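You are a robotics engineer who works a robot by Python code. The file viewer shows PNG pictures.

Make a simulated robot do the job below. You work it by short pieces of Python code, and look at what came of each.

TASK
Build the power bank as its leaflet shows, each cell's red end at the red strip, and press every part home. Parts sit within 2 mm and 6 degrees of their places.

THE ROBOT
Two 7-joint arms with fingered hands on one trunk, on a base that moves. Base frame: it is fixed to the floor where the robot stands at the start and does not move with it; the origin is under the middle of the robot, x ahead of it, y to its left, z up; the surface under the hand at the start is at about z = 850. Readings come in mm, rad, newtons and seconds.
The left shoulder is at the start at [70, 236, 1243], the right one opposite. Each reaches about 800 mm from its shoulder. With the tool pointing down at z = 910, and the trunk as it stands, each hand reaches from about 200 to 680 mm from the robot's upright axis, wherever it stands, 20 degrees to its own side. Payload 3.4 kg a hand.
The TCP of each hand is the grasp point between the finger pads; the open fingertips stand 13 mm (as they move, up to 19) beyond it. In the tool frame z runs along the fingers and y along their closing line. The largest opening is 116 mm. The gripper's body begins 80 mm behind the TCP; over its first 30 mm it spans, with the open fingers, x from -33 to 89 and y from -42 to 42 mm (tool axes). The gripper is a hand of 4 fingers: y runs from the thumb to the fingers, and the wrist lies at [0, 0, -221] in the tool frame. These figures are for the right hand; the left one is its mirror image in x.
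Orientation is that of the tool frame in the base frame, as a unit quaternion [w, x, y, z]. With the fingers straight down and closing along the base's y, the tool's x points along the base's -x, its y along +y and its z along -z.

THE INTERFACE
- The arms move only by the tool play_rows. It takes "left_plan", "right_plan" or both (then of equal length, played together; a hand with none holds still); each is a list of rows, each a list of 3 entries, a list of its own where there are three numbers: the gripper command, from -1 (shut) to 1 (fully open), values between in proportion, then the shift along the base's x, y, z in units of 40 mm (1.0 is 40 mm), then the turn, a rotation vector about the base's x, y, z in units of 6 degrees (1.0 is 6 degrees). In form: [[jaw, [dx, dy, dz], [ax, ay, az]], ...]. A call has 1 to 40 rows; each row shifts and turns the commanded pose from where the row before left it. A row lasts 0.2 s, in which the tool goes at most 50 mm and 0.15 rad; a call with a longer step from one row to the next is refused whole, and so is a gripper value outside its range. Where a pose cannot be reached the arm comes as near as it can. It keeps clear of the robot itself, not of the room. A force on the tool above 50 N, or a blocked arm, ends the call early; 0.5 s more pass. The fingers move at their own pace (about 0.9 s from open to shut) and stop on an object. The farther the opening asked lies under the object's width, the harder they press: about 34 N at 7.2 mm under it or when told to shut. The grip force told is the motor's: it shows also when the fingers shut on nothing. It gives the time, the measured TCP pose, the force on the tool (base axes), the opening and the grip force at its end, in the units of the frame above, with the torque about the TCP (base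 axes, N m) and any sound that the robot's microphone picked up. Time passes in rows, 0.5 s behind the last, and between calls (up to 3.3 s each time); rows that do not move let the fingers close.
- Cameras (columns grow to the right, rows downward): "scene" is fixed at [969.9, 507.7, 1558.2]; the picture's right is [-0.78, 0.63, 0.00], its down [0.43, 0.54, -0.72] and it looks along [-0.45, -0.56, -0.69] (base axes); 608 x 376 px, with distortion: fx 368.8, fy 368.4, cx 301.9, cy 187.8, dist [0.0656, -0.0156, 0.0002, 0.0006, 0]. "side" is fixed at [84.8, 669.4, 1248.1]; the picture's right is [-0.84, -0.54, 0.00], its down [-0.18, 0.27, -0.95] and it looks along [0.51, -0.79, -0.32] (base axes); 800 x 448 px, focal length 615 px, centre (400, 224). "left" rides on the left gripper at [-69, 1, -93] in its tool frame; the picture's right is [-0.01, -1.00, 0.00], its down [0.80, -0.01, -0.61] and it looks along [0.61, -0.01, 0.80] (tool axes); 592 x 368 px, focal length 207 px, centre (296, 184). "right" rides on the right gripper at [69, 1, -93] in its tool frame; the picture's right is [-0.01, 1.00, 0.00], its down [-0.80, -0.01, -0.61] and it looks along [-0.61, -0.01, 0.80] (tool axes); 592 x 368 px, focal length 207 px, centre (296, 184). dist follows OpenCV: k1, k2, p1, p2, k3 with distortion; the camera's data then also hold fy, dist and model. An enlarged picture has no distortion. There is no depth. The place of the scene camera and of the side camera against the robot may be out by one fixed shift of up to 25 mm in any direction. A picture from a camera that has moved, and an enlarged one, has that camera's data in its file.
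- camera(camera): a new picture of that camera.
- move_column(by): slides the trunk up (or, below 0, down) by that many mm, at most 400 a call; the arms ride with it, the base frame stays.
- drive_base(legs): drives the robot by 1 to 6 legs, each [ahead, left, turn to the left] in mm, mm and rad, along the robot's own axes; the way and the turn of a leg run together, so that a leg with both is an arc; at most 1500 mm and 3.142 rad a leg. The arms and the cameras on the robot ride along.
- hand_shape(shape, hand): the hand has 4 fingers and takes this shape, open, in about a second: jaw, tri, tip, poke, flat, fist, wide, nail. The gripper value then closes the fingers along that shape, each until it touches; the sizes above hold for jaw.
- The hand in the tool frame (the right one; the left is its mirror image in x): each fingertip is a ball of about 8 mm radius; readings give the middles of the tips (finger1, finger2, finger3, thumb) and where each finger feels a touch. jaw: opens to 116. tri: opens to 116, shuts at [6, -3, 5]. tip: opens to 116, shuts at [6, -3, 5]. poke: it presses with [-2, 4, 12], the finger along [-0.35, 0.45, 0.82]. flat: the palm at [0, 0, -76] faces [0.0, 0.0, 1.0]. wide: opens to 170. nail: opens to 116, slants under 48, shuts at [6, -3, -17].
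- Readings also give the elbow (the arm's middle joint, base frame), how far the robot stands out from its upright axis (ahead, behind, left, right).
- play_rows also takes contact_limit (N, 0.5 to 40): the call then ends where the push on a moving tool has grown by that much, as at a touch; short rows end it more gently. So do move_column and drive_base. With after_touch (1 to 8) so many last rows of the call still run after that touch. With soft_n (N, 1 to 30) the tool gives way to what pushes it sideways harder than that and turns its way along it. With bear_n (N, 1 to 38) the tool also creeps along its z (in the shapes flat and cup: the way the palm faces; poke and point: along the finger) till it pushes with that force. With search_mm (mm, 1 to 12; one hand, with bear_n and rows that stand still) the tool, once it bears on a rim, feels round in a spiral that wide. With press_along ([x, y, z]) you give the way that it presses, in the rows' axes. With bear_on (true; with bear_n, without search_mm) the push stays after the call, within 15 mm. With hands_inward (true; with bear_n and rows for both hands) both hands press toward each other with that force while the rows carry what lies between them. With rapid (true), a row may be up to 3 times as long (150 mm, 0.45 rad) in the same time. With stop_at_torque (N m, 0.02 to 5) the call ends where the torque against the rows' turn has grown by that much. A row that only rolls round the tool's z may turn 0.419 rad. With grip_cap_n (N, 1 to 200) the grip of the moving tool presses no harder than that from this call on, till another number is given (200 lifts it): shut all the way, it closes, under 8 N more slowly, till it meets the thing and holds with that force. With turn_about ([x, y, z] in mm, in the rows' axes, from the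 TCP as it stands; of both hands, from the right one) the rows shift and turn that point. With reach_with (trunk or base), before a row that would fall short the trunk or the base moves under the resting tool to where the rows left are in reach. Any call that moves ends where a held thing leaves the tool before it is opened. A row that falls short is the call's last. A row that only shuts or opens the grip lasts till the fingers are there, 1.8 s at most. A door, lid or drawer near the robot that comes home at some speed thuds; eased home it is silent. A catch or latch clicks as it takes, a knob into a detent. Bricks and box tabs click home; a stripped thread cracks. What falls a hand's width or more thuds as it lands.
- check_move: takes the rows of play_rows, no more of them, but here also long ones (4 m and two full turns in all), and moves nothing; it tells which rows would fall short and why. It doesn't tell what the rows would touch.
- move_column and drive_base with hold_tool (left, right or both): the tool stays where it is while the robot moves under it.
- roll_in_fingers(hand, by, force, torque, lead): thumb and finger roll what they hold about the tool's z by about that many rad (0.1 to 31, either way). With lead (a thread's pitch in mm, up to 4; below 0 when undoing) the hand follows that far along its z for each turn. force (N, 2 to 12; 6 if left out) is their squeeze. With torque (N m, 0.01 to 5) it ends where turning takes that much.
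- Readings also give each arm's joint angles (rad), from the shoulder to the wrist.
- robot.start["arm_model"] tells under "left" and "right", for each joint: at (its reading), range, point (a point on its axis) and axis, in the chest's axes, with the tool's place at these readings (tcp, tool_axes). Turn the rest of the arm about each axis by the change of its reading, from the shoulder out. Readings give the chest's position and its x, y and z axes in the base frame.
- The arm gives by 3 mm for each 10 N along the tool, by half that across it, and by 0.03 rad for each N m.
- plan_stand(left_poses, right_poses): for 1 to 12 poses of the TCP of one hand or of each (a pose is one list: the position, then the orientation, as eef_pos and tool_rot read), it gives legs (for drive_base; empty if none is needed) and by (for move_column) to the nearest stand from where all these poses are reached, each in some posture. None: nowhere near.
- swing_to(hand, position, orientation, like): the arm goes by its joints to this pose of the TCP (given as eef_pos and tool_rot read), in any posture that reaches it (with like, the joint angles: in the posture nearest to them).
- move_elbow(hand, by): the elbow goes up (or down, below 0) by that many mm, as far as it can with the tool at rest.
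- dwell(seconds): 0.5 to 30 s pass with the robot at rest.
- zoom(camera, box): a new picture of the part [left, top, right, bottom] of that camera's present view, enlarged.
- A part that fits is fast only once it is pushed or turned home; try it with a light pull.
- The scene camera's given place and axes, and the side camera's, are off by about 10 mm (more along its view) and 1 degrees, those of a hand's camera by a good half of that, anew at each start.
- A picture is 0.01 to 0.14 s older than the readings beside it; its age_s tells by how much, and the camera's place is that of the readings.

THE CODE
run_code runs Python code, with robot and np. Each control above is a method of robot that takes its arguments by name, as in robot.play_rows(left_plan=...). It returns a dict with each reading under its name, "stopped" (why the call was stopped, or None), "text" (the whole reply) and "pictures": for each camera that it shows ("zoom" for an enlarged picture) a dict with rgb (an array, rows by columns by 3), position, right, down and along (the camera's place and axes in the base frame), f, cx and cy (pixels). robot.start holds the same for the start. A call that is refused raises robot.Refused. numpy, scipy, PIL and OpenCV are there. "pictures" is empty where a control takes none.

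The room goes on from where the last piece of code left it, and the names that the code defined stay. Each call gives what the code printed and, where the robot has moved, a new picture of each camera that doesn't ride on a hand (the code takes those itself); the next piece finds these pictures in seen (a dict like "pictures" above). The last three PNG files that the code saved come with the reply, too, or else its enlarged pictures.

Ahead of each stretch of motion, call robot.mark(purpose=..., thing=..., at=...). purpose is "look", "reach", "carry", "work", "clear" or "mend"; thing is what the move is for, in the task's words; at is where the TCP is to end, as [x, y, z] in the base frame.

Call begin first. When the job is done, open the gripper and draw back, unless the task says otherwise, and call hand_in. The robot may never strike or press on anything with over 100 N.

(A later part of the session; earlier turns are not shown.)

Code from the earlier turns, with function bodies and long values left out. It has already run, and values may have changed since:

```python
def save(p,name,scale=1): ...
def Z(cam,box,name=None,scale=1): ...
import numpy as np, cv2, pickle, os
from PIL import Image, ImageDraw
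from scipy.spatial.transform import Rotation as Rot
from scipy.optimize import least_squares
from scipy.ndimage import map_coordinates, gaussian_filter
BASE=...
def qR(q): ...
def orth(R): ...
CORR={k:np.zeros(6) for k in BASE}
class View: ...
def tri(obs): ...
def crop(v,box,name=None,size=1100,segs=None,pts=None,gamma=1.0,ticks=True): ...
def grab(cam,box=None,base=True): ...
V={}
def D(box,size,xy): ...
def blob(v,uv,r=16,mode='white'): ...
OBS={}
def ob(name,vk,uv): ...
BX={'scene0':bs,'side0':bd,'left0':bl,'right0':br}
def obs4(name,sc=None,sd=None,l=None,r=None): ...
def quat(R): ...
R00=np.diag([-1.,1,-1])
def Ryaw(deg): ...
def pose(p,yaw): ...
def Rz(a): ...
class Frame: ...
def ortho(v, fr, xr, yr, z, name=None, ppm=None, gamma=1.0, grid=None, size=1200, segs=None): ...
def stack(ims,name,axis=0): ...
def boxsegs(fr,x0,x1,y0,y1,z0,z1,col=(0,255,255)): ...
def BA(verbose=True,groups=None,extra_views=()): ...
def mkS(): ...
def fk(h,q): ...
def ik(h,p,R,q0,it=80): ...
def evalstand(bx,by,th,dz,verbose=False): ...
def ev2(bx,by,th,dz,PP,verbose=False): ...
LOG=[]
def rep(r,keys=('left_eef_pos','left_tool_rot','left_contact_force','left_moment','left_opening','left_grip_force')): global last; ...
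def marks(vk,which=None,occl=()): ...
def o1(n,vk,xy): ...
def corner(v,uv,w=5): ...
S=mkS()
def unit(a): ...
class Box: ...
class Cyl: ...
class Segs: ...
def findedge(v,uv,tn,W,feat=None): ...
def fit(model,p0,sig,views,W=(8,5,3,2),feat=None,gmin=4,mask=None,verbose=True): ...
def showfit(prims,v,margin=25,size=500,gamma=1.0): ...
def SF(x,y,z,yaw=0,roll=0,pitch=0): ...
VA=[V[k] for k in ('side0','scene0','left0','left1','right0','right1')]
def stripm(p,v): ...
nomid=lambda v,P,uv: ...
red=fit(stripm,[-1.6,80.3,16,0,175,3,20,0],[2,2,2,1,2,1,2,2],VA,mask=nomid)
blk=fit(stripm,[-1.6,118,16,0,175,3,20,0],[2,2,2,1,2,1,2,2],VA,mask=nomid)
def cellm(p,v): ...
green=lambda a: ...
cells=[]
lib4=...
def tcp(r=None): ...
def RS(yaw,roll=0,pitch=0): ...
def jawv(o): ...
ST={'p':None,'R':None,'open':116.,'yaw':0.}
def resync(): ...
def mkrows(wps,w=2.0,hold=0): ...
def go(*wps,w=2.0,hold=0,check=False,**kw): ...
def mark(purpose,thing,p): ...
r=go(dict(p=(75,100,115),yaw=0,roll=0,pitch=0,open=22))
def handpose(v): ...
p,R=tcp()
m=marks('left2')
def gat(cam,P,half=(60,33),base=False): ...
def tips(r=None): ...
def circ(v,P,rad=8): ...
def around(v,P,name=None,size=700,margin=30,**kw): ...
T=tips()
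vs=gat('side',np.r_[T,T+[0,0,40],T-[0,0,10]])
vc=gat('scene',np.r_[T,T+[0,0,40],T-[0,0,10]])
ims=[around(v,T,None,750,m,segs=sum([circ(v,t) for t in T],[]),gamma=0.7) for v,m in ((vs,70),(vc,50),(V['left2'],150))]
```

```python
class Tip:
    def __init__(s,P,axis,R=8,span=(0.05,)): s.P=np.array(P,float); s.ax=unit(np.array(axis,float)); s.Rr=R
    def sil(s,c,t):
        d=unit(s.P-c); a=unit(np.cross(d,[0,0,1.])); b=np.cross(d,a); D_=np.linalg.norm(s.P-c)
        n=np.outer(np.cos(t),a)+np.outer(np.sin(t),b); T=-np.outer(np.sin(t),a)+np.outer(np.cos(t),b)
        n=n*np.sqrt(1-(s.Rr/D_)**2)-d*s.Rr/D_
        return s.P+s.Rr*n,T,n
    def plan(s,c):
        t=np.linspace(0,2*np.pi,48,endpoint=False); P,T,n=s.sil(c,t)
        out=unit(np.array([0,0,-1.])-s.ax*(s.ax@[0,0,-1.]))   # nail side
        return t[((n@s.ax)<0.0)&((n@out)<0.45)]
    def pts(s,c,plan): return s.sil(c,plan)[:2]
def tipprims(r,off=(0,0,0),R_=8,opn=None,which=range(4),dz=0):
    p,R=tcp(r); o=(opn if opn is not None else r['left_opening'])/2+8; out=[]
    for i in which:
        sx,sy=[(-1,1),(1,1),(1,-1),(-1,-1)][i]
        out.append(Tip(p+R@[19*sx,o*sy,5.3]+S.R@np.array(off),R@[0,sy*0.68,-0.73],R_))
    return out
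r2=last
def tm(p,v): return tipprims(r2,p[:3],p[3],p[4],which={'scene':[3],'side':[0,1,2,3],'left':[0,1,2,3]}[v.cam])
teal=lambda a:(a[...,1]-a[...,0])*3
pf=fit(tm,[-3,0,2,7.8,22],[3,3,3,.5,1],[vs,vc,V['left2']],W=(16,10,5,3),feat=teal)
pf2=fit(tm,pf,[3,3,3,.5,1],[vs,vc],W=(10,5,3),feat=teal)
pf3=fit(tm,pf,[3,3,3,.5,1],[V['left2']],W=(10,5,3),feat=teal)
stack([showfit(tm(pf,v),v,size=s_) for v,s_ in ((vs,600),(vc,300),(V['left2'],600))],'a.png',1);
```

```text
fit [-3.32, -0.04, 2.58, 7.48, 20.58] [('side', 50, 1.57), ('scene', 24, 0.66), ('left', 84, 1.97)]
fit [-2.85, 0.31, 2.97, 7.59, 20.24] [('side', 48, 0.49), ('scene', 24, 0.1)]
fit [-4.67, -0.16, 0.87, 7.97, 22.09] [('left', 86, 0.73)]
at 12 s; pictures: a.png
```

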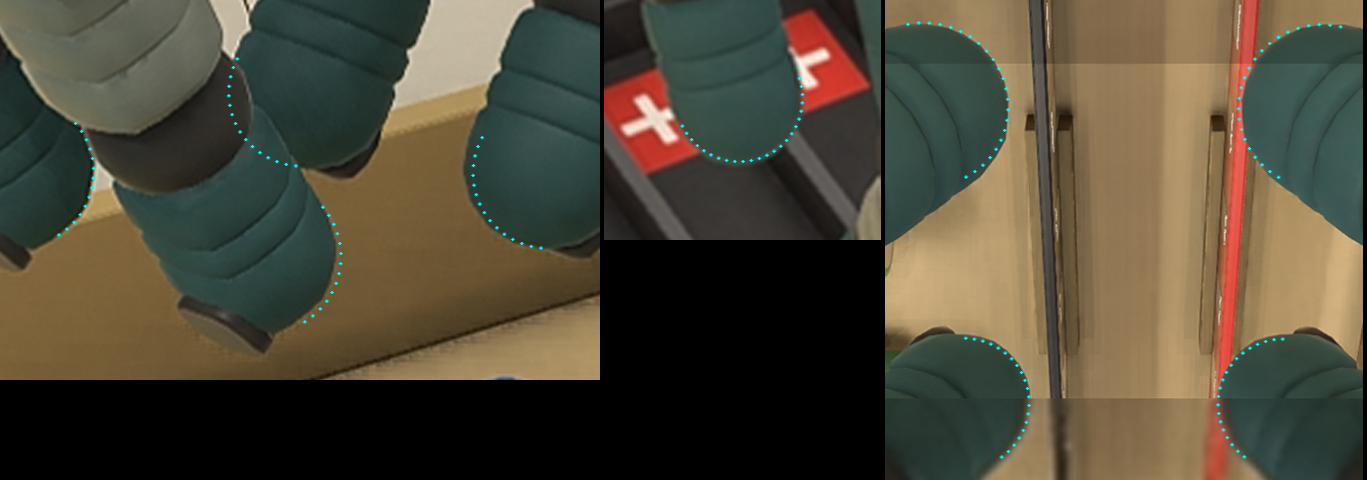

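```python
V['side2']=vs; V['scene2']=vc
KNOWN={}
for i in range(4):
    n='tip2_%d'%i; KNOWN[n]=(tipprims(r2,opn=22.1)[i].P,0.6)
    ob(n,'left2',V['left2'].proj(tipprims(r2,pf3[:3],opn=22.1)[i].P))
    ob(n,'side2',vs.proj(tipprims(r2,pf2[:3],opn=22.1)[i].P))
ob('tip2_3','scene2',vc.proj(tipprims(r2,pf2[:3],opn=pf2[4])[3].P))
for n in ('p5','p6','p7','m5','m6','m7'): ob(n,'left2',m[n])
BX['left2']=([0,0,3552,2208],1500)
# refine pad corners by edge fits in every view
def padm(p,v): return [Box(SF(p[0],p[1],p[2]-p[6]/2,p[3]),[p[4]/2,p[5]/2,p[6]/2],0.1)]
padp=fit(padm,[-0.4,-89.3,4.8,0,174,64,1],[1,1,1,1,1,1,.5],VA+[V['left2']])
def BA(verbose=True,extra_views=None):
    names=[n for n in OBS if len(OBS[n])>1 or n in KNOWN]
    cams=list(BASE); ev=extra_views or sorted({vk for n in names for vk in OBS[n] if V[vk].cam in('left','right')})
    P0=np.array([KNOWN[n][0] if n in KNOWN else tri([(V[a],b) for a,b in OBS[n].items()])[0] for n in names])
    x0=np.r_[np.concatenate([CORR[c] for c in cams]),np.concatenate([V[k].extra for k in ev]),P0.ravel()]
    n0=24+6*len(ev)
    groups=[['p%d'%i for i in range(8)]+['m%d'%i for i in range(8)],['padA','padB','padC','padD'],['trNR','trNL','trFL'],['c%d_%d'%(i,j) for i in range(8) for j in (0,1)]]
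    idx={n:i for i,n in enumerate(names)}
    byv={}
    for n in names:
        for vk,uv in OBS[n].items(): byv.setdefault(vk,[]).append((idx[n],uv,3.0 if n.startswith('tip') else 0.4 if (n[0] in 'pmcs' and n[1].isdigit()) else 1.5))
    byv={k:(np.array([a for a,b,c in l]),np.array([b for a,b,c in l]),np.array([c for a,b,c in l])) for k,l in byv.items()}
    def res(x):
        C={c:x[6*i:6*i+6] for i,c in enumerate(cams)}; E={k:x[24+6*i:30+6*i] for i,k in enumerate(ev)}; P=x[n0:].reshape(-1,3); r=[]
        for vk,(ii,uv,sg) in byv.items():
            r.append(((V[vk].proj(P[ii],C[V[vk].cam],E.get(vk))-uv)/sg[:,None]).ravel())
        for c in cams:
            s=(0.012,12) if c in('side','scene') else (0.008,4)
            r.append(C[c][:3]/s[0]); r.append(C[c][3:]/s[1])
        for k in ev:
            f=4 if k in('left0','right0') else 1
            r.append(E[k][:3]/0.001/f); r.append(E[k][3:]/0.3/f)
        for g,s in zip(groups,(0.03,0.15,0.2,0.06)):
            z=np.array([P[idx[n],2] for n in g if n in idx])
            if len(z): r.append((z-z.mean())/s)
        for n,(p,s) in KNOWN.items(): r.append((P[idx[n]]-p)/s)
        return np.concatenate(r)
    o=least_squares(res,x0,x_scale='jac',loss='soft_l1',f_scale=2)
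    for i,c in enumerate(cams): CORR[c]=o.x[6*i:6*i+6].copy()
    for i,k in enumerate(ev): V[k].extra=o.x[24+6*i:30+6*i].copy()
    PT=dict(zip(names,o.x[n0:].reshape(-1,3)))
    if verbose:
        for c in cams: print(c,np.degrees(CORR[c][:3]),CORR[c][3:])
        for k in ev: print(' extra',k,np.degrees(V[k].extra[:3]),V[k].extra[3:])
        for vk,(ii,uv,sg) in byv.items(): print(vk,'rms',np.sqrt(((V[vk].proj(o.x[n0:].reshape(-1,3)[ii])-uv)**2).mean()).round(2),end='; ')
    return PT
# per-view edge fits of cells and strips give accurate pseudo-observations
def cellobs(i,vk):
    v=V[vk]; q=fit(cellm,cells[i],[1,1,1,1,0,0.3],[v],W=(4,2,2),verbose=False)
    fr=cellm(q,v)[0].fr
    return v.proj(fr.o)
for i in range(8):
    for vk in ['side0','scene0','left1']+(['left0'] if i<3 else [])+(['right1'] if i>3 else [])+(['left2'] if i in(4,5) else []):
        ob('c%d_0'%i,vk,cellobs(i,vk))
for vk in ['side0','scene0','left0','left1','left2','right0','right1']:
    v=V[vk]; q=fit(padm,padp,[1,1,1,1,0.5,0.5,0],[v],W=(4,2,2),verbose=False); fr=padm(q,v)[0].fr
    for n,sx,sy in (('padA',-1,1),('padB',-1,-1),('padC',1,-1),('padD',1,1)):
        if vk in OBS[n] or (vk=='left2' and sx>0): ob(n,vk,v.proj(fr.w([sx*q[4]/2,sy*q[5]/2,q[6]/2])))
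Sold=S
PT=BA(); S=mkS()
for n in ['padA','padB','padC','padD','c0_0','c4_0','c7_0']: print(n,S.l(PT[n]),{vk:np.round(V[vk].proj(PT[n])-uv,1).tolist() for vk,uv in OBS[n].items()})
print([PT[n]-KNOWN[n][0] for n in KNOWN])
VA=VA+[V['left2']]
blk=fit(stripm,blk,[2,2,2,1,2,1,2,2],VA,mask=nomid,W=(4,3,2)); red=fit(stripm,red,[2,2,2,1,2,1,2,2],VA,mask=nomid,W=(4,3,2))
```

```text
fit [-0.44, -89.29, 5.04, 0.0, 173.87, 64.02, -0.05] [('side', 106, 0.23), ('scene', 106, 0.03), ('left', 93, 0.19), ('left', 87, 0.47), ('right', 106, 0.23), ('right', 81, 0.23), ('left', 69, 1.32)]
side [-0.29 -0.14 -0.62] [-3.82  9.97 -6.56]
scene [ 0.02 -0.9   0.03] [-3.18 18.05 -7.72]
left [-1.04  0.04  0.38] [ 1.23 -2.78  2.09]
right [ 0.14 -0.2   0.21] [-1.39  0.78  2.43]
 extra left0 [ 0.02 -0.08 -0.04] [ 0.    1.04 -0.54]
 extra left1 [-0.03 -0.   -0.02] [-0.03  0.13 -0.09]
 extra left2 [0.02 0.01 0.03] [ 0.03 -0.22  0.13]
 extra right0 [ 0.01 -0.12  0.09] [-0.43  0.67  0.54]
 extra right1 [ 0.  0. -0.] [ 0.02 -0.04 -0.02]
scene0 rms 0.86; left0 rms 0.43; right0 rms 0.42; right1 rms 0.34; left2 rms 0.58; left1 rms 0.46; side0 rms 0.7; side2 rms 1.19; scene2 rms 0.73; 
pitch 22.212816301780556 yaw -9.360706147600231 o [551.61 -32.42 859.34]
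padA [-87.48 -57.37   4.99] {'scene0': [0.2, -0.4], 'side0': [-0.7, -0.1], 'left0': [0.1, 0.0], 'right0': [-0.1, -0.5], 'left1': [0.2, 0.3]}
padB [ -87.39 -121.33    5.01] {'scene0': [0.0, -0.2], 'side0': [-0.1, 0.1], 'left0': [0.1, -0.1], 'right0': [0.1, -0.2]}
padC [  86.62 -121.32    5.01] {'scene0': [-0.0, 0.0], 'side0': [0.1, 0.4], 'left0': [0.2, -0.2], 'right0': [-0.1, -0.2], 'right1': [-0.0, 0.2], 'left2': [-0.2, 0.2]}
padD [ 86.62 -57.3    5.01] {'scene0': [0.1, 0.0], 'side0': [-0.7, 0.1], 'right0': [-0.1, -0.2], 'left1': [0.4, 0.6], 'right1': [-0.3, 0.1], 'left2': [-0.1, -0.1]}
c0_0 [-84.14 186.44   6.73] {'side0': [-0.2, 0.2], 'scene0': [0.3, 0.3], 'left1': [-0.3, 0.0], 'left0': [1.0, 0.2]}
c4_0 [ 91.87 185.7    6.71] {'side0': [-0.1, 0.1], 'scene0': [-0.2, -0.4], 'left1': [-0.1, 0.2], 'right1': [-0.1, 0.1], 'left2': [-0.0, 0.1]}
c7_0 [223.9  185.66   6.7 ] {'side0': [0.1, -0.1], 'scene0': [-0.0, -0.5], 'left1': [-0.5, 0.1], 'right1': [-0.2, -0.1]}
[array([-0.29, -0.39,  0.16]), array([ 0.24, -0.34, -0.13]), array([ 0.19,  0.28, -0.1 ]), array([-0.29,  0.42,  0.21])]
fit [-1.71, 118.02, 17.42, -0.01, 175.87, 2.58, 19.84, 0.26] [('side', 59, 0.18), ('scene', 59, 0.26), ('left', 41, 0.23), ('left', 59, 0.23), ('right', 33, 0.26), ('right', 38, 0.01), ('left', 59, 0.45)]
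fit [-1.73, 80.03, 17.38, 0.01, 175.83, 2.64, 19.87, 0.13] [('side', 59, 0.03), ('scene', 59, 0.25), ('left', 43, 0.02), ('left', 59, 0.24), ('right', 59, 0.24), ('right', 39, 0.24), ('left', 55, 0.47)]
at 12 s; pictures: none, as the robot has not moved
```

```python
def prof(v,xr,yr,z,axis='y'):
    xs=np.linspace(*xr,60 if axis=='y' else 400); ys=np.linspace(*yr,400 if axis=='y' else 60); X,Y=np.meshgrid(xs,ys)
    a=v.sample(v.proj(S.w(np.stack([X,Y,0*X+z],-1)))).astype(float).mean(2)
    t,g=(ys,a.mean(1)) if axis=='y' else (xs,a.mean(0))
    d=gaussian_filter(g,0.12/(t[1]-t[0]),order=1)/(t[1]-t[0]); ad=np.abs(d)
    return [(round(t[i],2),int(d[i])) for i in range(2,len(t)-2) if ad[i]>=ad[i-1] and ad[i]>ad[i+1] and ad[i]>8]
for k in ('left2','left1','left0','right0','right1','scene0','side0'):
    c=S.l(V[k].pose()[0]); print(k,c)
    xr=(70,85) if k!='left0' else (25,40)
    print('  wall+',prof(V[k],xr,(35,41),10)); print('  wall-',prof(V[k],xr,(-41,-34),10))
    x0=66.6 if k!='left0' else 44.4
    print('  div+',prof(V[k],(x0-.6,x0+.6),(31,35.5),9)); print('  div-',prof(V[k],(x0-.6,x0+.6),(-35.5,-31),9)); print('  divx',prof(V[k],(x0-3,x0+3),(-5,5),9,'x'))
stack([ortho(V[k],S,(55,135),(-42,42),9,ppm=8.5,gamma=0.6) for k in ('left2','right1')],'a.png',1);
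```

```text
left2 [143.23 101.46 208.18]
  wall+ [(np.float64(35.3), 25), (np.float64(36.17), 12), (np.float64(36.7), -8), (np.float64(37.35), 98), (np.float64(38.2), 8), (np.float64(38.7), -68), (np.float64(39.2), -62), (np.float64(40.7), -26)]
  wall- [(np.float64(-40.82), -9), (np.float64(-39.88), 8), (np.float64(-39.39), -133), (np.float64(-38.81), 39), (np.float64(-37.39), -17), (np.float64(-36.89), -52)]
  div+ [(np.float64(32.32), 8), (np.float64(32.98), -177), (np.float64(34.26), 33), (np.float64(35.07), 10)]
  div- [(np.float64(-32.67), 129)]
  divx [(np.float64(65.31), 141), (np.float64(68.08), -127), (np.float64(68.77), -20), (np.float64(69.33), -11)]
left1 [272.22  59.79 332.96]
  wall+ [(np.float64(36.77), -32), (np.float64(37.41), 69), (np.float64(39.2), -53), (np.float64(39.92), 56), (np.float64(40.49), -19)]
  wall- [(np.float64(-40.0), 8), (np.float64(-39.3), -125), (np.float64(-38.63), 62), (np.float64(-36.89), -48), (np.float64(-35.51), -10), (np.float64(-34.47), -8)]
  div+ [(np.float64(32.8), -70), (np.float64(33.44), 11)]
  div- [(np.float64(-34.03), 43), (np.float64(-33.27), -9), (np.float64(-32.48), 73)]
  divx [(np.float64(65.46), 43), (np.float64(68.13), -83)]
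left0 [ 22.08 194.67 333.87]
  wall+ [(np.float64(36.56), 29), (np.float64(37.24), 70), (np.float64(38.16), 12), (np.float64(38.65), -46), (np.float64(39.15), -74)]
  wall- [(np.float64(-39.95), 25), (np.float64(-39.4), -200), (np.float64(-38.82), 65), (np.float64(-37.86), 12), (np.float64(-36.89), -70)]
  div+ [(np.float64(32.27), 8), (np.float64(32.96), -140), (np.float64(33.82), -32)]
  div- [(np.float64(-33.24), -18), (np.float64(-32.68), 193)]
  divx [(np.float64(41.63), -14), (np.float64(42.41), 34), (np.float64(43.02), 129), (np.float64(45.49), -75), (np.float64(45.85), -141), (np.float64(46.33), 9), (np.float64(46.69), 12)]
right0 [-220.23 -181.77  422.38]
  wall+ [(np.float64(37.14), 74), (np.float64(38.56), -37), (np.float64(39.45), 112), (np.float64(40.43), -13)]
  wall- [(np.float64(-40.42), 10), (np.float64(-38.82), 65), (np.float64(-36.67), -43), (np.float64(-35.53), 38)]
  div+ [(np.float64(31.9), 17), (np.float64(32.87), -124), (np.float64(33.89), 10)]
  div- [(np.float64(-35.14), 75), (np.float64(-33.58), -108), (np.float64(-32.64), 127), (np.float64(-31.73), -13)]
  divx [(np.float64(63.81), -10), (np.float64(64.94), 109), (np.float64(66.04), -17), (np.float64(67.72), -57)]
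right1 [ -64.85 -235.17  421.99]
  wall+ [(np.float64(36.37), -8), (np.float64(37.12), 76), (np.float64(38.85), -48), (np.float64(39.48), 149), (np.float64(40.16), -21)]
  wall- [(np.float64(-39.04), 75), (np.float64(-38.05), -8), (np.float64(-37.25), -43), (np.float64(-36.7), 53)]
  div+ [(np.float64(32.08), 16), (np.float64(32.8), -177), (np.float64(33.5), 20)]
  div- [(np.float64(-35.06), -33), (np.float64(-34.0), -19), (np.float64(-32.82), 161), (np.float64(-32.05), -22)]
  divx [(np.float64(65.15), 121), (np.float64(65.89), -14), (np.float64(67.81), -70), (np.float64(68.61), 10)]
scene0 [336.49 615.14 691.14]
  wall+ [(np.float64(36.23), 22), (np.float64(37.51), 12), (np.float64(39.17), -41)]
  wall- [(np.float64(-39.42), -60), (np.float64(-38.33), 20), (np.float64(-36.91), -36)]
  div+ [(np.float64(32.27), 22), (np.float64(33.2), -90), (np.float64(35.3), 37)]
  div- [(np.float64(-33.91), -8), (np.float64(-32.65), 70), (np.float64(-31.52), -12)]
  divx [(np.float64(64.47), -8), (np.float64(65.3), 58), (np.float64(68.07), -78)]
side0 [-578.26  626.1   381.45]
  wall+ [(np.float64(35.33), -25), (np.float64(36.1), 139), (np.float64(36.91), -36), (np.float64(38.56), -36)]
  wall- [(np.float64(-40.61), 43), (np.float64(-39.65), -171), (np.float64(-38.61), 34), (np.float64(-37.42), -44)]
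  div+ [(np.float64(31.41), -10), (np.float64(33.45), -80), (np.float64(34.51), 131), (np.float64(35.25), -40)]
  div- [(np.float64(-33.46), -20), (np.float64(-32.59), 130), (np.float64(-31.71), -9)]
  divx [(np.float64(64.5), 59), (np.float64(67.72), -47), (np.float64(68.4), 8), (np.float64(69.22), -52)]
at 12 s; pictures: a.png
```

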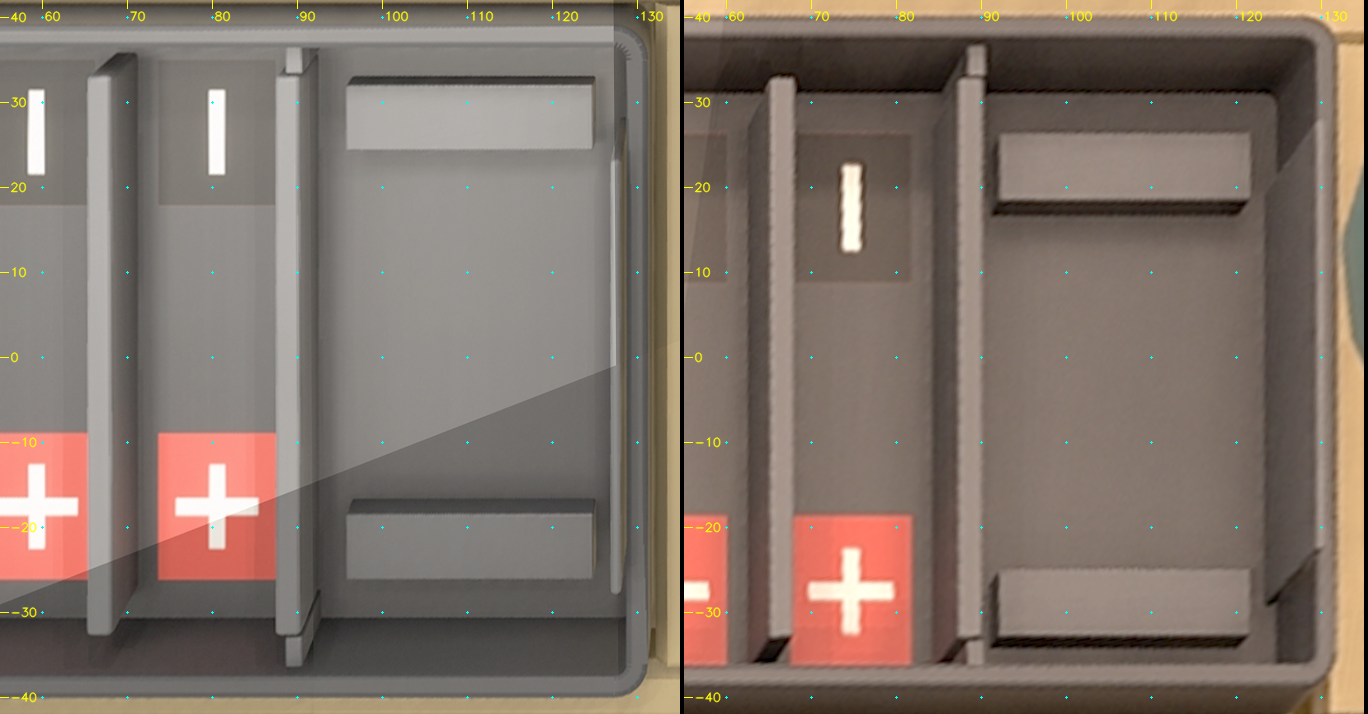

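```python
mark('reach','black strip',(-1.7,118,19.7))
r=go(dict(p=(-1.7,118,45),yaw=0,roll=0,pitch=0,open=16),dict(p=(-1.7,118,30),v=15),hold=1)
print(r['left_fingertips'])
def camtcp():
    pic=robot.camera(camera='left')['pictures']['left']
    Rc=orth(np.array([pic['right'],pic['down'],pic['along']],float).T); R=Rc@RCT.T
    p=np.array(pic['position'])-R@PCT
    print('   by camera: S',S.l(p),'rpy',Rot.from_matrix(S.R.T@R@R00.T).as_euler('xyz',degrees=True))
    return p,R
# nominal camera-in-tool, averaged over the views so far
p,R=tcp(r2); RCT=R.T@V['left2'].R0; PCT=R.T@(V['left2'].p0-p)
camtcp();
```

```text
t 13.4 S [ -2.18 118.95  31.76] rpy [0.22 0.13 0.19] F [-0.72 -0.52  0.5 ] M [-0.03 -0.02  0.02] open 16.9 grip 0.1 stop: None ["left joints allow a turn about the tool's z of: [3.142, -3.84]", 'stops so far: 1']
   rows 8 err [-0.48  0.95  1.76] [0.22 0.13 0.19]
[[-19.3, 15.6, 3.4], [18.5, 16.7, 4.0], [19.8, -16.4, 4.9], [-18.6, -16.1, 4.0]]
   by camera: S [ -0.12 119.01  29.39] rpy [0.18 0.12 0.2 ]
at 13 s; pictures: scene, side
```

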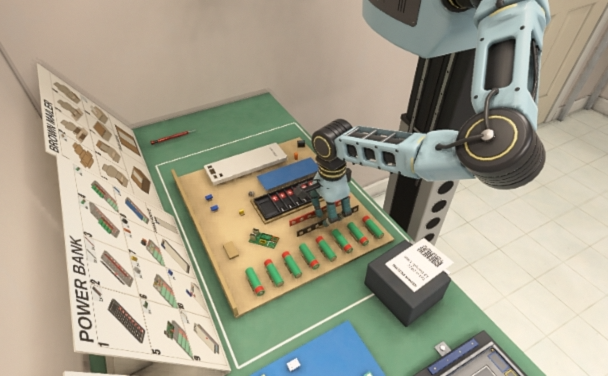

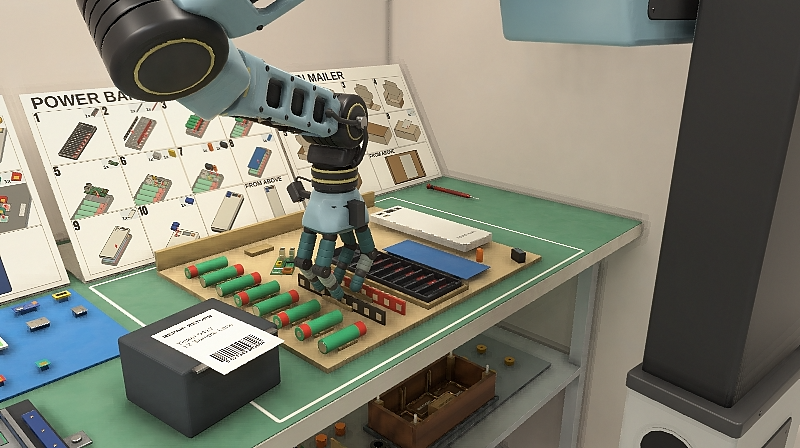

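```python
r=rep(robot.dwell(seconds=0.5)); print(r['left_fingertips'],r['chest position'],LOG[-2]['chest position'],r['left_joint angles'],LOG[-2]['left_joint angles']); camtcp()
v=V['left3']=grab('left',[200,0,400,250]); v.read=r
q=fit(stripm,blk,[2,2,2,1,0,0,0,0],[v],mask=nomid,W=(16,8,4,2))
q=fit(stripm,red,[2,2,2,1,0,0,0,0],[v],mask=nomid,W=(16,8,4,2))
T=tips()
crop(v,[600,0,3552,1600],'a.png',1400,segs=boxsegs(SF(blk[0],blk[1],0),-87.9,87.9,-1.3,1.3,-2.4,17.4)+boxsegs(SF(red[0],red[1],0),-87.9,87.9,-1.3,1.3,-2.4,17.4)+sum([circ(v,t) for t in T],[]),pts=[S.w([22.2*(i-3.5),22.95,0]) for i in range(8)]);
```

```text
t 13.9 S [ -2.05 118.76  31.86] rpy [0.11 0.12 0.19] F [ 0.21 -0.67 -0.6 ] M [-0.02 -0.02  0.  ] open 16.9 grip 0.0 stop: None ['stops so far: 1']
[[-19.3, 15.6, 3.4], [18.5, 16.7, 4.0], [19.8, -16.4, 4.9], [-18.6, -16.1, 4.0]] [208.6, -0.4, 1367.0] [208.7, -0.4, 1367.0] [0.742, 0.915, -1.522, 1.986, -2.306, 1.244, -0.264] [0.742, 0.915, -1.522, 1.986, -2.306, 1.244, -0.264]
   by camera: S [ -0.03 118.85  29.43] rpy [0.14 0.07 0.18]
fit [-5.6, 117.15, 16.95, 0.02, 175.87, 2.58, 19.84, 0.26] [('left', 51, 0.3)]
fit [-2.55, 78.87, 15.32, 0.07, 175.83, 2.64, 19.87, 0.13] [('left', 36, 0.25)]
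at 14 s; pictures: scene, side, a.png
```

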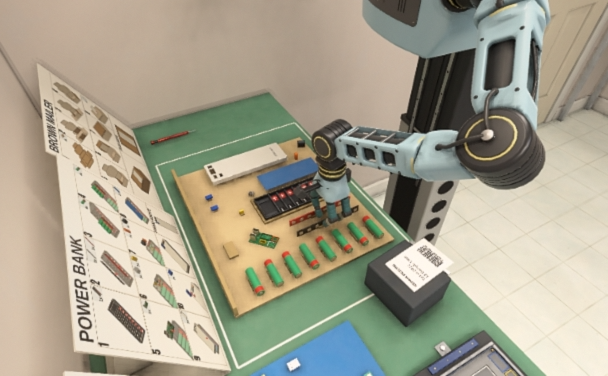

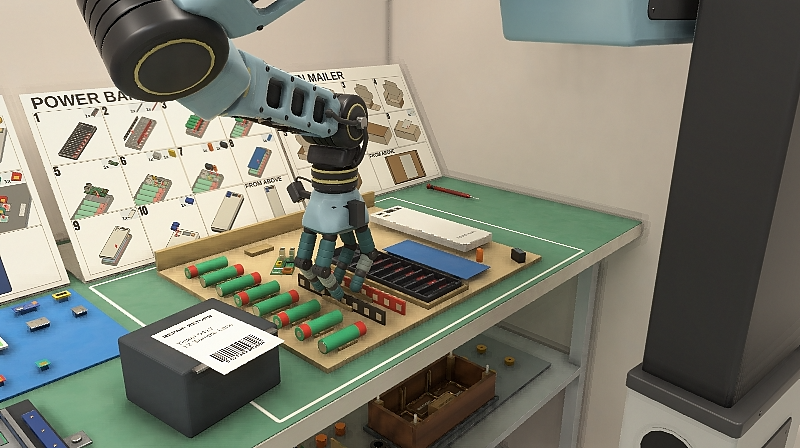

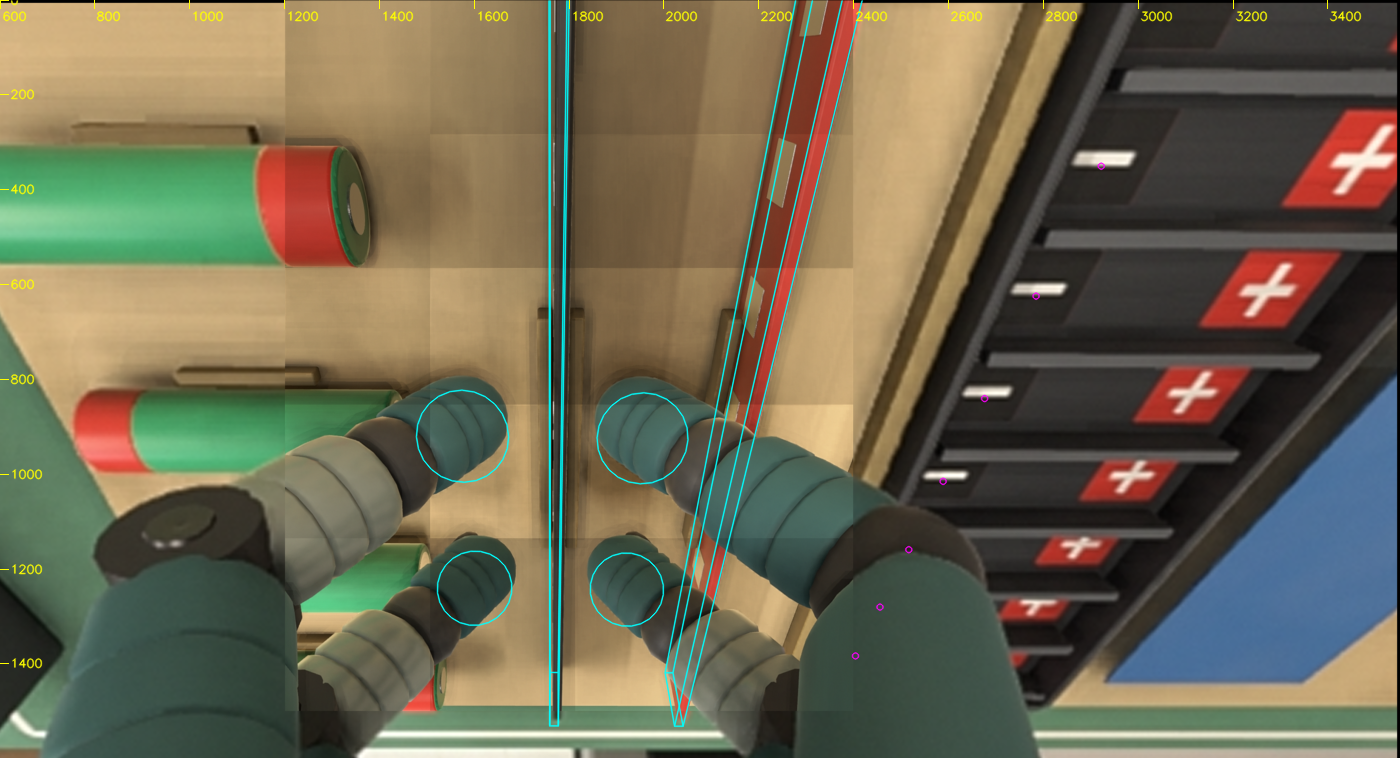

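```python
lib5=r'''
def raybox(c,P,b,shrink=0.25):
    o=b.fr.l(c); d=b.fr.l(P)-o; h=np.maximum(b.h-shrink,0.05)
    with np.errstate(divide='ignore',invalid='ignore'):
        t1=(-h-o)/d; t2=(h-o)/d
    tn=np.nanmax(np.minimum(t1,t2),1); tf=np.nanmin(np.maximum(t1,t2),1); L=np.linalg.norm(d,axis=1)
    return (tn<tf)&(tn>0)&(tn<1-1.0/L)
def raycap(c,P,A,B,r,gap=1.0):
    t=np.linspace(0,1,max(2,int(np.linalg.norm(B-A)/2)))[:,None]; Q=A+t*(B-A)-c
    d=P-c; L=np.linalg.norm(d,axis=1); d=d/L[:,None]; s=d@Q.T
    dist2=(Q**2).sum(1)[None]-s**2
    return ((dist2<r*r)&(s>0)&(s<L[:,None]-gap)).any(1)
def occ1(c,P,o,grow=0.0):
    if isinstance(o,Box): return raybox(c,P,o,0.25-grow)
    if isinstance(o,Cyl):
        h=max(o.hl-o.Rr*0.3,0.1); return raycap(c,P,o.fr.w([0,0,-h]),o.fr.w([0,0,h]),o.Rr+grow-0.3)
    return raycap(c,P,*o)
def SB(x0,x1,y0,y1,z0,z1,r=0.3,**k): return Box(SF((x0+x1)/2,(y0+y1)/2,(z0+z1)/2),[(x1-x0)/2,(y1-y0)/2,(z1-z0)/2],r,**k)
toponly=lambda ax,a,sa,b,sb: not(ax!=2 and b==2 and sb>0)
def rect(x0,x1,y0,y1,z,fr=None):
    fr=fr or S; c=[(x0,y0,z),(x1,y0,z),(x1,y1,z),(x0,y1,z)]
    return [(fr.w(c[i]),fr.w(c[(i+1)%4])) for i in range(4)]
def fingers(p,R,r,rad=1.0):
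    out=[]
    for t in r['left_fingertips']:
        t=np.array(t,float); sy=np.sign(t[1]) if abs(t[1])>4 else 1; b=np.array([np.sign(t[0])*19,sy*30,-80.])
        d=t-b; L=np.linalg.norm(d); h=np.sqrt(max(53**2-(L/2)**2,0)); n=np.array([0,sy,0.]); n=unit(n-d*(n@d)/L**2)
        k=b+d*0.5+n*h
        out+=[(R@t+p,R@k+p,11*rad),(R@k+p,R@b+p,16*rad),(R@(k+0.3*(t-k))+p,R@k+p,16*rad)]
    out+=[(R@np.array([0,0,-110.])+p,R@np.array([0,0,-260.])+p,48)]
    return out
'''
open('lib5.py','w').write(lib5); exec(lib5)
G=dict(dz=8.9,dt=3.0,dy=32.9,wz=10.,wo=39.3,rx=7.2,ry=9.1,my=22.95,x0=-94.4,x1=131.2,dr=0.4,wr=0.6)
def shell(G):
    f=[SB(22.2*k-G['dt']/2,22.2*k+G['dt']/2,-G['dy'],G['dy'],0,G['dz'],G['dr'],skip=toponly,step=5) for k in range(-4,5)]
    f.append(Segs(sum([rect(22.2*(i-3.5)-G['rx'],22.2*(i-3.5)+G['rx'],-G['my']-G['ry'],-G['my']+G['ry'],0) for i in range(8)],[]),step=4))
    f.append(SB(G['x0'],G['x1'],-G['wo'],G['wo'],-2.4,G['wz'],G['wr'],skip=toponly,step=6))
    return f
def shellocc():
    return [SB(22.2*k-1.5,22.2*k+1.5,-32.9,32.9,0,8.9) for k in range(-4,5)]+[SB(-94.4,131.2,36.8,39.3,-2,10),SB(-94.4,131.2,-39.3,-36.8,-2,10),SB(-94.4,-91.9,-39,39,-2,10),SB(128.7,131.2,-39,39,-2,10),SB(-92,-90.6,-25.5,25.5,0,13.5),SB(127,128.6,-25.5,25.5,0,13.5)]
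SO=shellocc()
def visible(v,P,occ,grow=0.0):
    c=v.pose()[0]; ok=np.ones(len(P),bool)
    for o in occ: ok&=~occ1(c,P,o,grow)
    return ok
keys=['dz','dt','dy','wz','wo','rx','ry','x0','x1']
def shm(p,v): return shell({**G,**dict(zip(keys,p))})
q=fit(shm,[G[k] for k in keys],[.5]*9,VA,W=(4,3,2),mask=lambda v,P,uv:visible(v,P,SO),gmin=3)
G.update(zip(keys,q)); print(G)
for i in range(8):
    vs_=[V['side0'],V['scene0'],V['left1']]+([V['left0']] if i<3 else [])+([V['right1']] if i>3 else [])+([V['left2']] if i in(4,5) else [])
    cells[i]=fit(cellm,cells[i],[2,2,1,1,.5,1],vs_,W=(4,3,2))
padp=fit(padm,[-0.4,-89.3,5.0,0,174,64,1],[1,1,1,1,1,1,.5],VA)
stack([ortho(V[k],S,(-110,-70),(-50,-10),4,ppm=9,gamma=0.7) for k in ('left0','right0','side0','scene0')],'a.png',1);
stack([ortho(V[k],S,(105,145),(10,50),4,ppm=9,gamma=0.7) for k in ('left1','left2','side0','scene0')],'b.png',1);
```

```text
fit [8.94, 2.84, 32.89, 10.51, 39.37, 7.24, 9.0, -94.84, 131.36] [('side', 207, 0.23), ('scene', 252, 0.04), ('left', 268, 0.22), ('left', 233, 0.24), ('right', 255, 0.25), ('right', 239, 0.25), ('left', 154, 0.24)]
{'dz': np.float64(8.935062360410903), 'dt': np.float64(2.839545740742535), 'dy': np.float64(32.89252254717474), 'wz': np.float64(10.507417325119665), 'wo': np.float64(39.36954846393626), 'rx': np.float64(7.237045888502295), 'ry': np.float64(9.00446670096621), 'my': 22.95, 'x0': np.float64(-94.83802648506763), 'x1': np.float64(131.35903853911287), 'dr': 0.4, 'wr': 0.6}
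fit [-84.15, 186.39, 6.75, 0.04, 18.3, 64.46] [('side', 50, 0.24), ('scene', 50, 0.2), ('left', 50, 0.21), ('left', 50, 0.2)]
fit [-40.12, 185.65, 6.65, -0.1, 18.36, 64.31] [('side', 50, 0.32), ('scene', 50, 0.24), ('left', 50, 0.25), ('left', 50, 0.29)]
fit [3.88, 185.55, 6.67, -0.09, 18.4, 64.12] [('side', 47, 0.32), ('scene', 50, 0.24), ('left', 50, 0.24), ('left', 50, 0.38)]
fit [47.91, 186.29, 6.79, -0.02, 18.27, 64.46] [('side', 48, 0.46), ('scene', 50, 0.27), ('left', 50, 0.18)]
fit [91.87, 185.68, 6.67, 0.03, 18.31, 64.45] [('side', 50, 0.45), ('scene', 50, 0.24), ('left', 50, 0.22), ('right', 50, 0.29), ('left', 50, 0.41)]
fit [135.83, 186.26, 6.69, 0.05, 18.31, 64.42] [('side', 50, 0.39), ('scene', 50, 0.24), ('left', 50, 0.22), ('right', 50, 0.27), ('left', 50, 0.28)]
fit [179.91, 186.25, 6.7, -0.02, 18.33, 64.5] [('side', 50, 0.36), ('scene', 50, 0.27), ('left', 50, 0.22), ('right', 50, 0.28)]
fit [223.93, 185.67, 6.64, -0.03, 18.35, 64.47] [('side', 50, 0.24), ('scene', 50, 0.24), ('left', 50, 0.24), ('right', 50, 0.26)]
fit [-0.39, -89.29, 5.07, -0.0, 174.01, 64.0, 0.0] [('side', 106, 0.24), ('scene', 106, 0.24), ('left', 93, 0.03), ('left', 86, 0.27), ('right', 106, 0.01), ('right', 81, 0.22), ('left', 70, 0.24)]
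at 14 s; pictures: a.png, b.png
```

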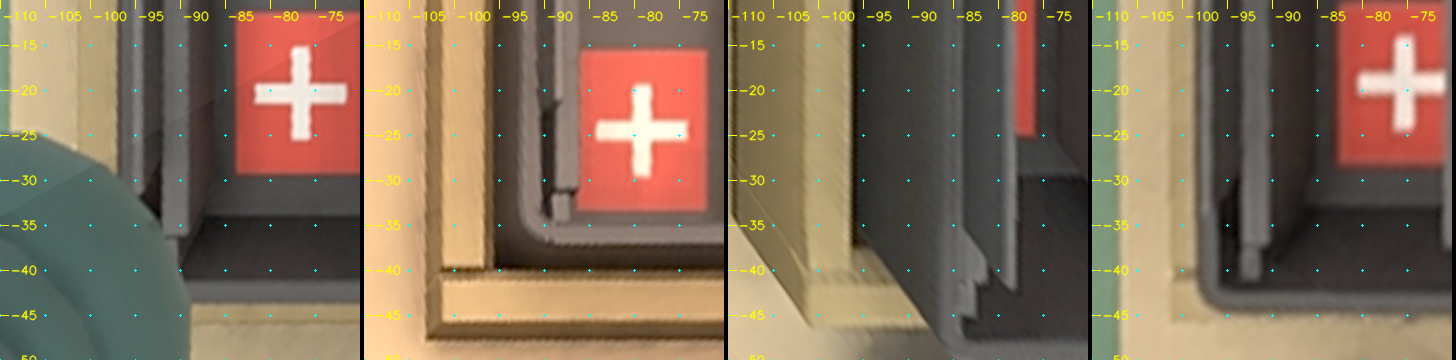

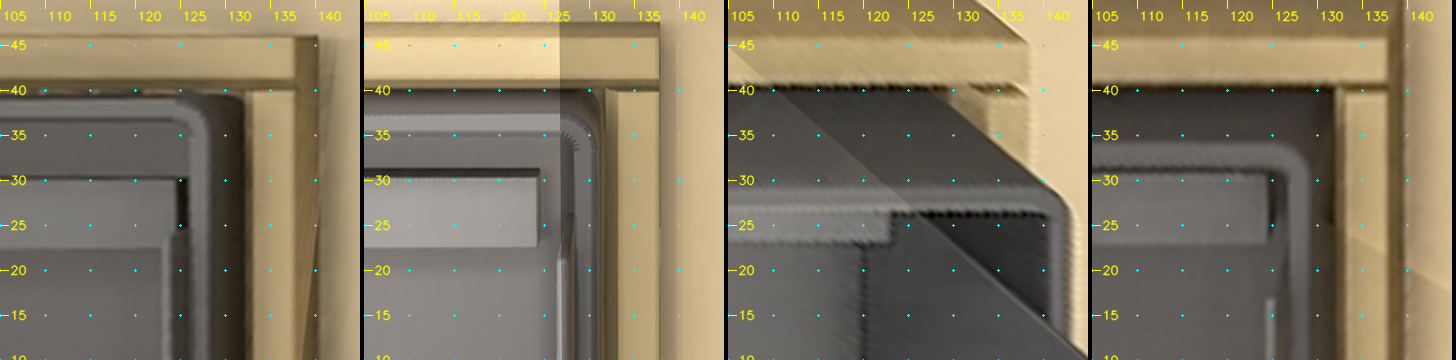

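```python
PARTS={'pad':padm(padp,None)[0],'blk':stripm(blk,None)[0],'red':stripm(red,None)[0]}
for i in range(8): PARTS['cell%d'%i]=cellm(cells[i],None)[0]
def frm(p,v): return [SB(p[0],p[1],-p[2]+p[4],p[2]+p[4],-2.4,p[3],0.2,skip=toponly,step=6)]
fq=fit(frm,[-101.5,138,46,3.7,0],[1,1,1,1,1],VA,W=(4,3,2),mask=lambda v,P,uv:visible(v,P,SO))
FIX=frm(fq,None)
XOCC=[SB(-31,31,113,123,-2.4,4),SB(-31,31,75,85,-2.4,4)]
SHELLF=shell(G)
lib6=r'''
def toolpose(v):
    p,R=v.pose(); Rt=R@RC_T.T; return p-Rt@PC_T,Rt
def show_tool(p,R,tag='true'):
    e=Rot.from_matrix(S.R.T@R@R00.T).as_euler('zxy',degrees=True)
    print('  ',tag,S.l(p),'yaw %.2f roll %.2f pitch %.2f'%tuple(e))
def tiled(v,uv):
    u=np.clip(uv.astype(int),0,[v.W-1,v.H-1]); ok=np.ones(len(uv),bool)
    for du,dv in ((0,0),(9,0),(-9,0),(0,9),(0,-9)):
        ok&=v.cover[np.clip(u[:,1]+dv,0,v.H-1),np.clip(u[:,0]+du,0,v.W-1)]
    return ok
def locate(v,held=(),W=(24,12,6,3,2),name=None,feats=None,quiet=False):
    prims=feats or (SHELLF+FIX+list(PARTS.values()))
    for w in W:
        c=v.pose()[0]; PT_=[q.pts(c,q.plan(c)) for q in prims]; P=np.vstack([a for a,b in PT_]); T=np.vstack([b for a,b in PT_])
        uv=v.proj(P); ok=(uv[:,0]>15)&(uv[:,0]<v.W-15)&(uv[:,1]>15)&(uv[:,1]<v.H-15)&(((P-c)@v.pose()[1][:,2])>20)
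        P,T,uv=P[ok],T[ok],uv[ok]
        tp,tR=toolpose(v) if v.cam=='left' else tcp(v.read)
        ok=visible(v,P,SO+XOCC+[q for q in PARTS.values() if not isinstance(q,Segs)])&visible(v,P,fingers(tp,tR,v.read)+list(held),1.5)&tiled(v,uv)
        P,T,uv=P[ok],T[ok],uv[ok]; tn=unit(v.proj(P+0.1*T)-uv)
        m,n,g=findedge(v,uv,tn,w); k=g>(1.0 if w>10 else 2.0); P,m,n=P[k],m[k],n[k]
        sc=np.r_[[0.003]*3,[1.5]*3] if v.cam=='left' else np.r_[[0.0005]*3,[.3]*3]
        res=lambda x:np.r_[((v.proj(P,extra=x)-m)*n).sum(1),x/sc]
        o=least_squares(res,v.extra,loss='cauchy',f_scale=max(0.7,w/3),x_scale=sc); v.extra=o.x
    rr=np.abs(o.fun[:-6]); cov=np.linalg.inv(o.jac.T@o.jac)
    if not quiet: print('   locate n',len(P),'med %.2f'%np.median(rr),'in1.5 %.2f'%(rr<1.5).mean(),'extra',np.degrees(v.extra[:3]),v.extra[3:],'sd',np.sqrt(np.diag(cov))[3:])
    if name:
        uv=v.proj(P); crop(v,[*(uv.min(0)-30),*(uv.max(0)+30)],name,1200,pts=list(uv))
    if v.cam=='left':
        p,R=toolpose(v)
        if not quiet: show_tool(p,R)
        return p,R
'''
open('lib6.py','w').write(lib6); exec(lib6)
_add=View.add
def add2(s,p):
    _add(s,p)
    if not hasattr(s,'cover'): s.cover=np.zeros((s.H,s.W),bool)
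    k=s.F/p['f']; h,w=p['rgb'].shape[:2]
    if k<2.1:
        x0=max(0,int(s.CX-k*p['cx'])+1); y0=max(0,int(s.CY-k*p['cy'])+1); s.cover[y0:int(s.CY+k*(h-p['cy']))-1,x0:int(s.CX+k*(w-p['cx']))-1]=True
View.add=add2
for vv in V.values(): vv.cover=np.ones((vv.H,vv.W),bool)
p,R=tcp(r2); pc,Rc=V['left2'].pose(); RC_T=R.T@Rc; PC_T=R.T@(pc-p); print(PC_T)
locate(V['left2']);
v=V['left3']=grab('left',[130,0,592,200],base=False); v.read=last
locate(v,name='a.png'); show_tool(*tcp(),'read'); show_tool(ST['p'],ST['R'],'cmd')
```

```text
fit [-101.5, 138.07, 46.01, 4.12, 0.07] [('side', 3, 0.59), ('scene', 45, 1.0), ('left', 35, 0.37), ('left', 36, 0.21), ('right', 45, 0.22), ('right', 37, 0.16), ('left', 21, 0.44)]
[-69.91  -0.48 -89.63]
   locate n 333 med 0.24 in1.5 0.95 extra [ 0.01 -0.01  0.02] [ 0.13 -0.22  0.09] sd [0.1  0.15 0.07]
   true [ 73.32 101.84 118.6 ] yaw 0.18 roll 0.14 pitch 0.02
   locate n 189 med 0.29 in1.5 0.98 extra [ 0.04 -0.04  0.  ] [-0.77  1.6  -0.45] sd [0.05 0.09 0.07]
   true [ -1.09 119.74  30.98] yaw 0.17 roll 0.20 pitch 0.05
   read [ -2.05 118.76  31.86] yaw 0.19 roll 0.10 pitch 0.12
   cmd [ -1.7 118.   30. ] yaw 0.00 roll 0.00 pitch 0.00
at 14 s; pictures: a.png
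```

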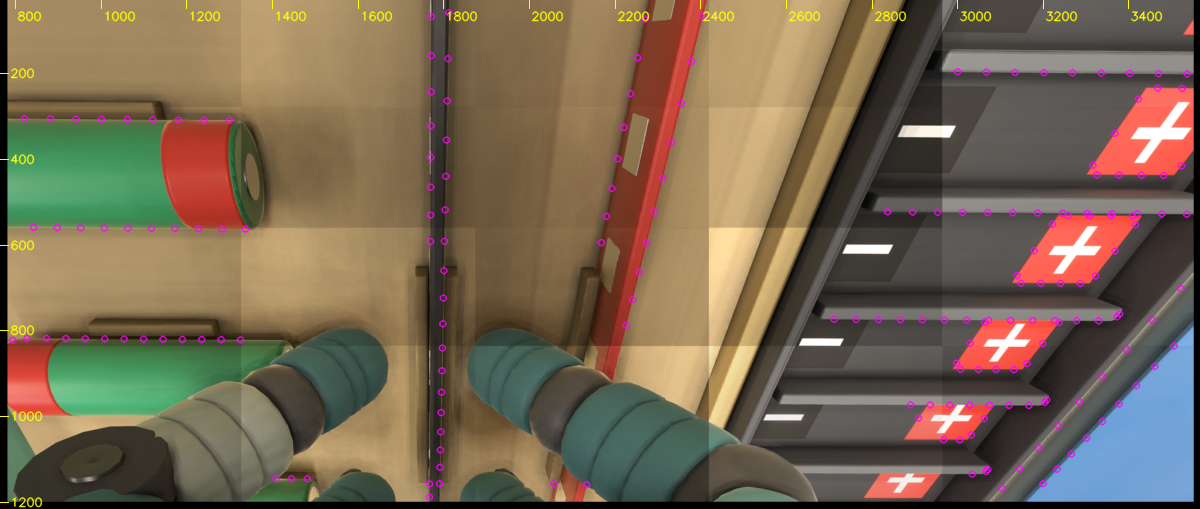

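```python
def sync(v=None,held=(),box=[150,0,592,190],name=None):
    if v is None:
        v=grab('left',box,base=False); v.read=last
    p,R=locate(v,held,name=name); print('   true-cmd',S.R.T@(p-ST['p']),S.R.T@np.degrees(Rot.from_matrix(R@ST['R'].T).as_rotvec()))
    ST['p'],ST['R']=p,R; return v
v=sync(V['left3'])
def tipfit(v,opn):
    p,R=toolpose(v)
    def m(q,v): return [Tip(p+R@[19*sx+q[0],q[1]+(8+q[4]/2)*sy,5.3+q[2]],R@[0,sy*0.68,-0.73],q[3]) for sx,sy in [(-1,1),(1,1),(1,-1),(-1,-1)]]
    return fit(m,[0,0,0,8,opn],[3,3,3,.3,1],[v],W=(12,6,3),feat=teal)
tipfit(V['left2'],22); tipfit(v,16)
mark('reach','black strip',(-1.7,118,19.4))
r=go(dict(p=(-1.7,118,19.4),yaw=0,roll=0,pitch=0,v=8))
r=go(dict(open=0,n=1),w=0,hold=1,grip_cap_n=20); print(r['text'])
```

```text
locate n 189 med 0.29 in1.5 0.98 extra [ 0.04 -0.04  0.  ] [-0.77  1.59 -0.45] sd [0.05 0.09 0.07]
   true [ -1.09 119.74  30.98] yaw 0.17 roll 0.19 pitch 0.05
   true-cmd [0.61 1.74 0.98] [0.19 0.05 0.17]
fit [1.7, -0.05, 2.28, 7.97, 22.12] [('left', 86, 0.62)]
fit [1.87, -0.01, 2.41, 8.04, 16.11] [('left', 70, 0.55)]
t 15.0 S [ -2.2  118.44  18.86] rpy [ 0.1   0.12 -0.39] F [ 0.29 -0.56  1.2 ] M [0.01 0.01 0.  ] open 16.9 grip 0.0 stop: None ["left joints allow a turn about the tool's z of: [3.142, -3.84]", 'stops so far: 1']
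   rows 4 err [-0.5   0.44 -0.54] [ 0.1   0.12 -0.4 ]
t 16.4 S [ -2.3  118.42  18.76] rpy [ 0.1   0.12 -0.39] F [ 0.26 -1.58  0.7 ] M [-0.    0.01  0.  ] open 0.6 grip 20.1 stop: None ["left joints allow a turn about the tool's z of: [3.142, -3.84]", 'stops so far: 1']
   rows 2 err [-0.6   0.42 -0.64] [ 0.1   0.12 -0.4 ]
time: 16.4
left_eef_pos: [568.6, 84.8, 878.1]
left_tool_rot: [-0.001, 0.085, 0.996, 0.001]
left_contact_force: [0.0, -1.6, 0.7]
left_mean force: [0.0, 0.0, 0.16]
left_moment: [0.0, 0.01, 0.0]
left_opening: 0.6
left_grip_force: 20.1
left_shape: jaw
left_fingertips: [[-19.2, 6.3, 3.3], [19.5, 6.0, 4.2], [18.9, -6.6, 4.1], [-19.9, -7.4, 2.9]]
left_touch: [[-19.1, 1.2, 4.2], [18.6, 0.7, 4.5], [19.1, -2.2, 4.9], [-19.6, -2.6, 3.1]]
left_joint angles: [0.728, 0.894, -1.532, 1.95, -2.321, 1.222, -0.274]
left_elbow: [518.5, 357.0, 1223.1]
right_eef_pos: [514.2, -271.8, 1315.4]
right_tool_rot: [-0.001, 0.14, 0.99, 0.0]
right_contact_force: [0.4, 0.2, 0.1]
right_mean force: [0.01, 0.16, -0.09]
right_moment: [0.01, 0.01, 0.02]
right_opening: 115.7
right_grip_force: 0.1
right_shape: jaw
right_fingertips: [[19.1, 66.6, 5.1], [-18.8, 66.3, 4.9], [-19.2, -65.7, 5.2], [18.8, -66.4, 5.3]]
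right_joint angles: [-0.216, 2.56, 0.604, 2.051, -0.623, 1.302, 2.344]
right_elbow: [239.4, -395.6, 1593.0]
left joints allow a turn about the tool's z of: [3.142, -3.84]
trunk travel left (down, up): [-875.0, 65.0]
robot x, y, heading: [202.4, 1.1, -0.278]
stands out: [423.0, 263.0, 495.0, 446.0]
chest position: [208.7, -0.5, 1367.0]
chest axes: [[0.9608, -0.2773, -0.002], [0.2773, 0.9608, -0.0001], [0.0019, -0.0004, 1.0]]
stops so far: 1
at 16 s; pictures: scene, side
```

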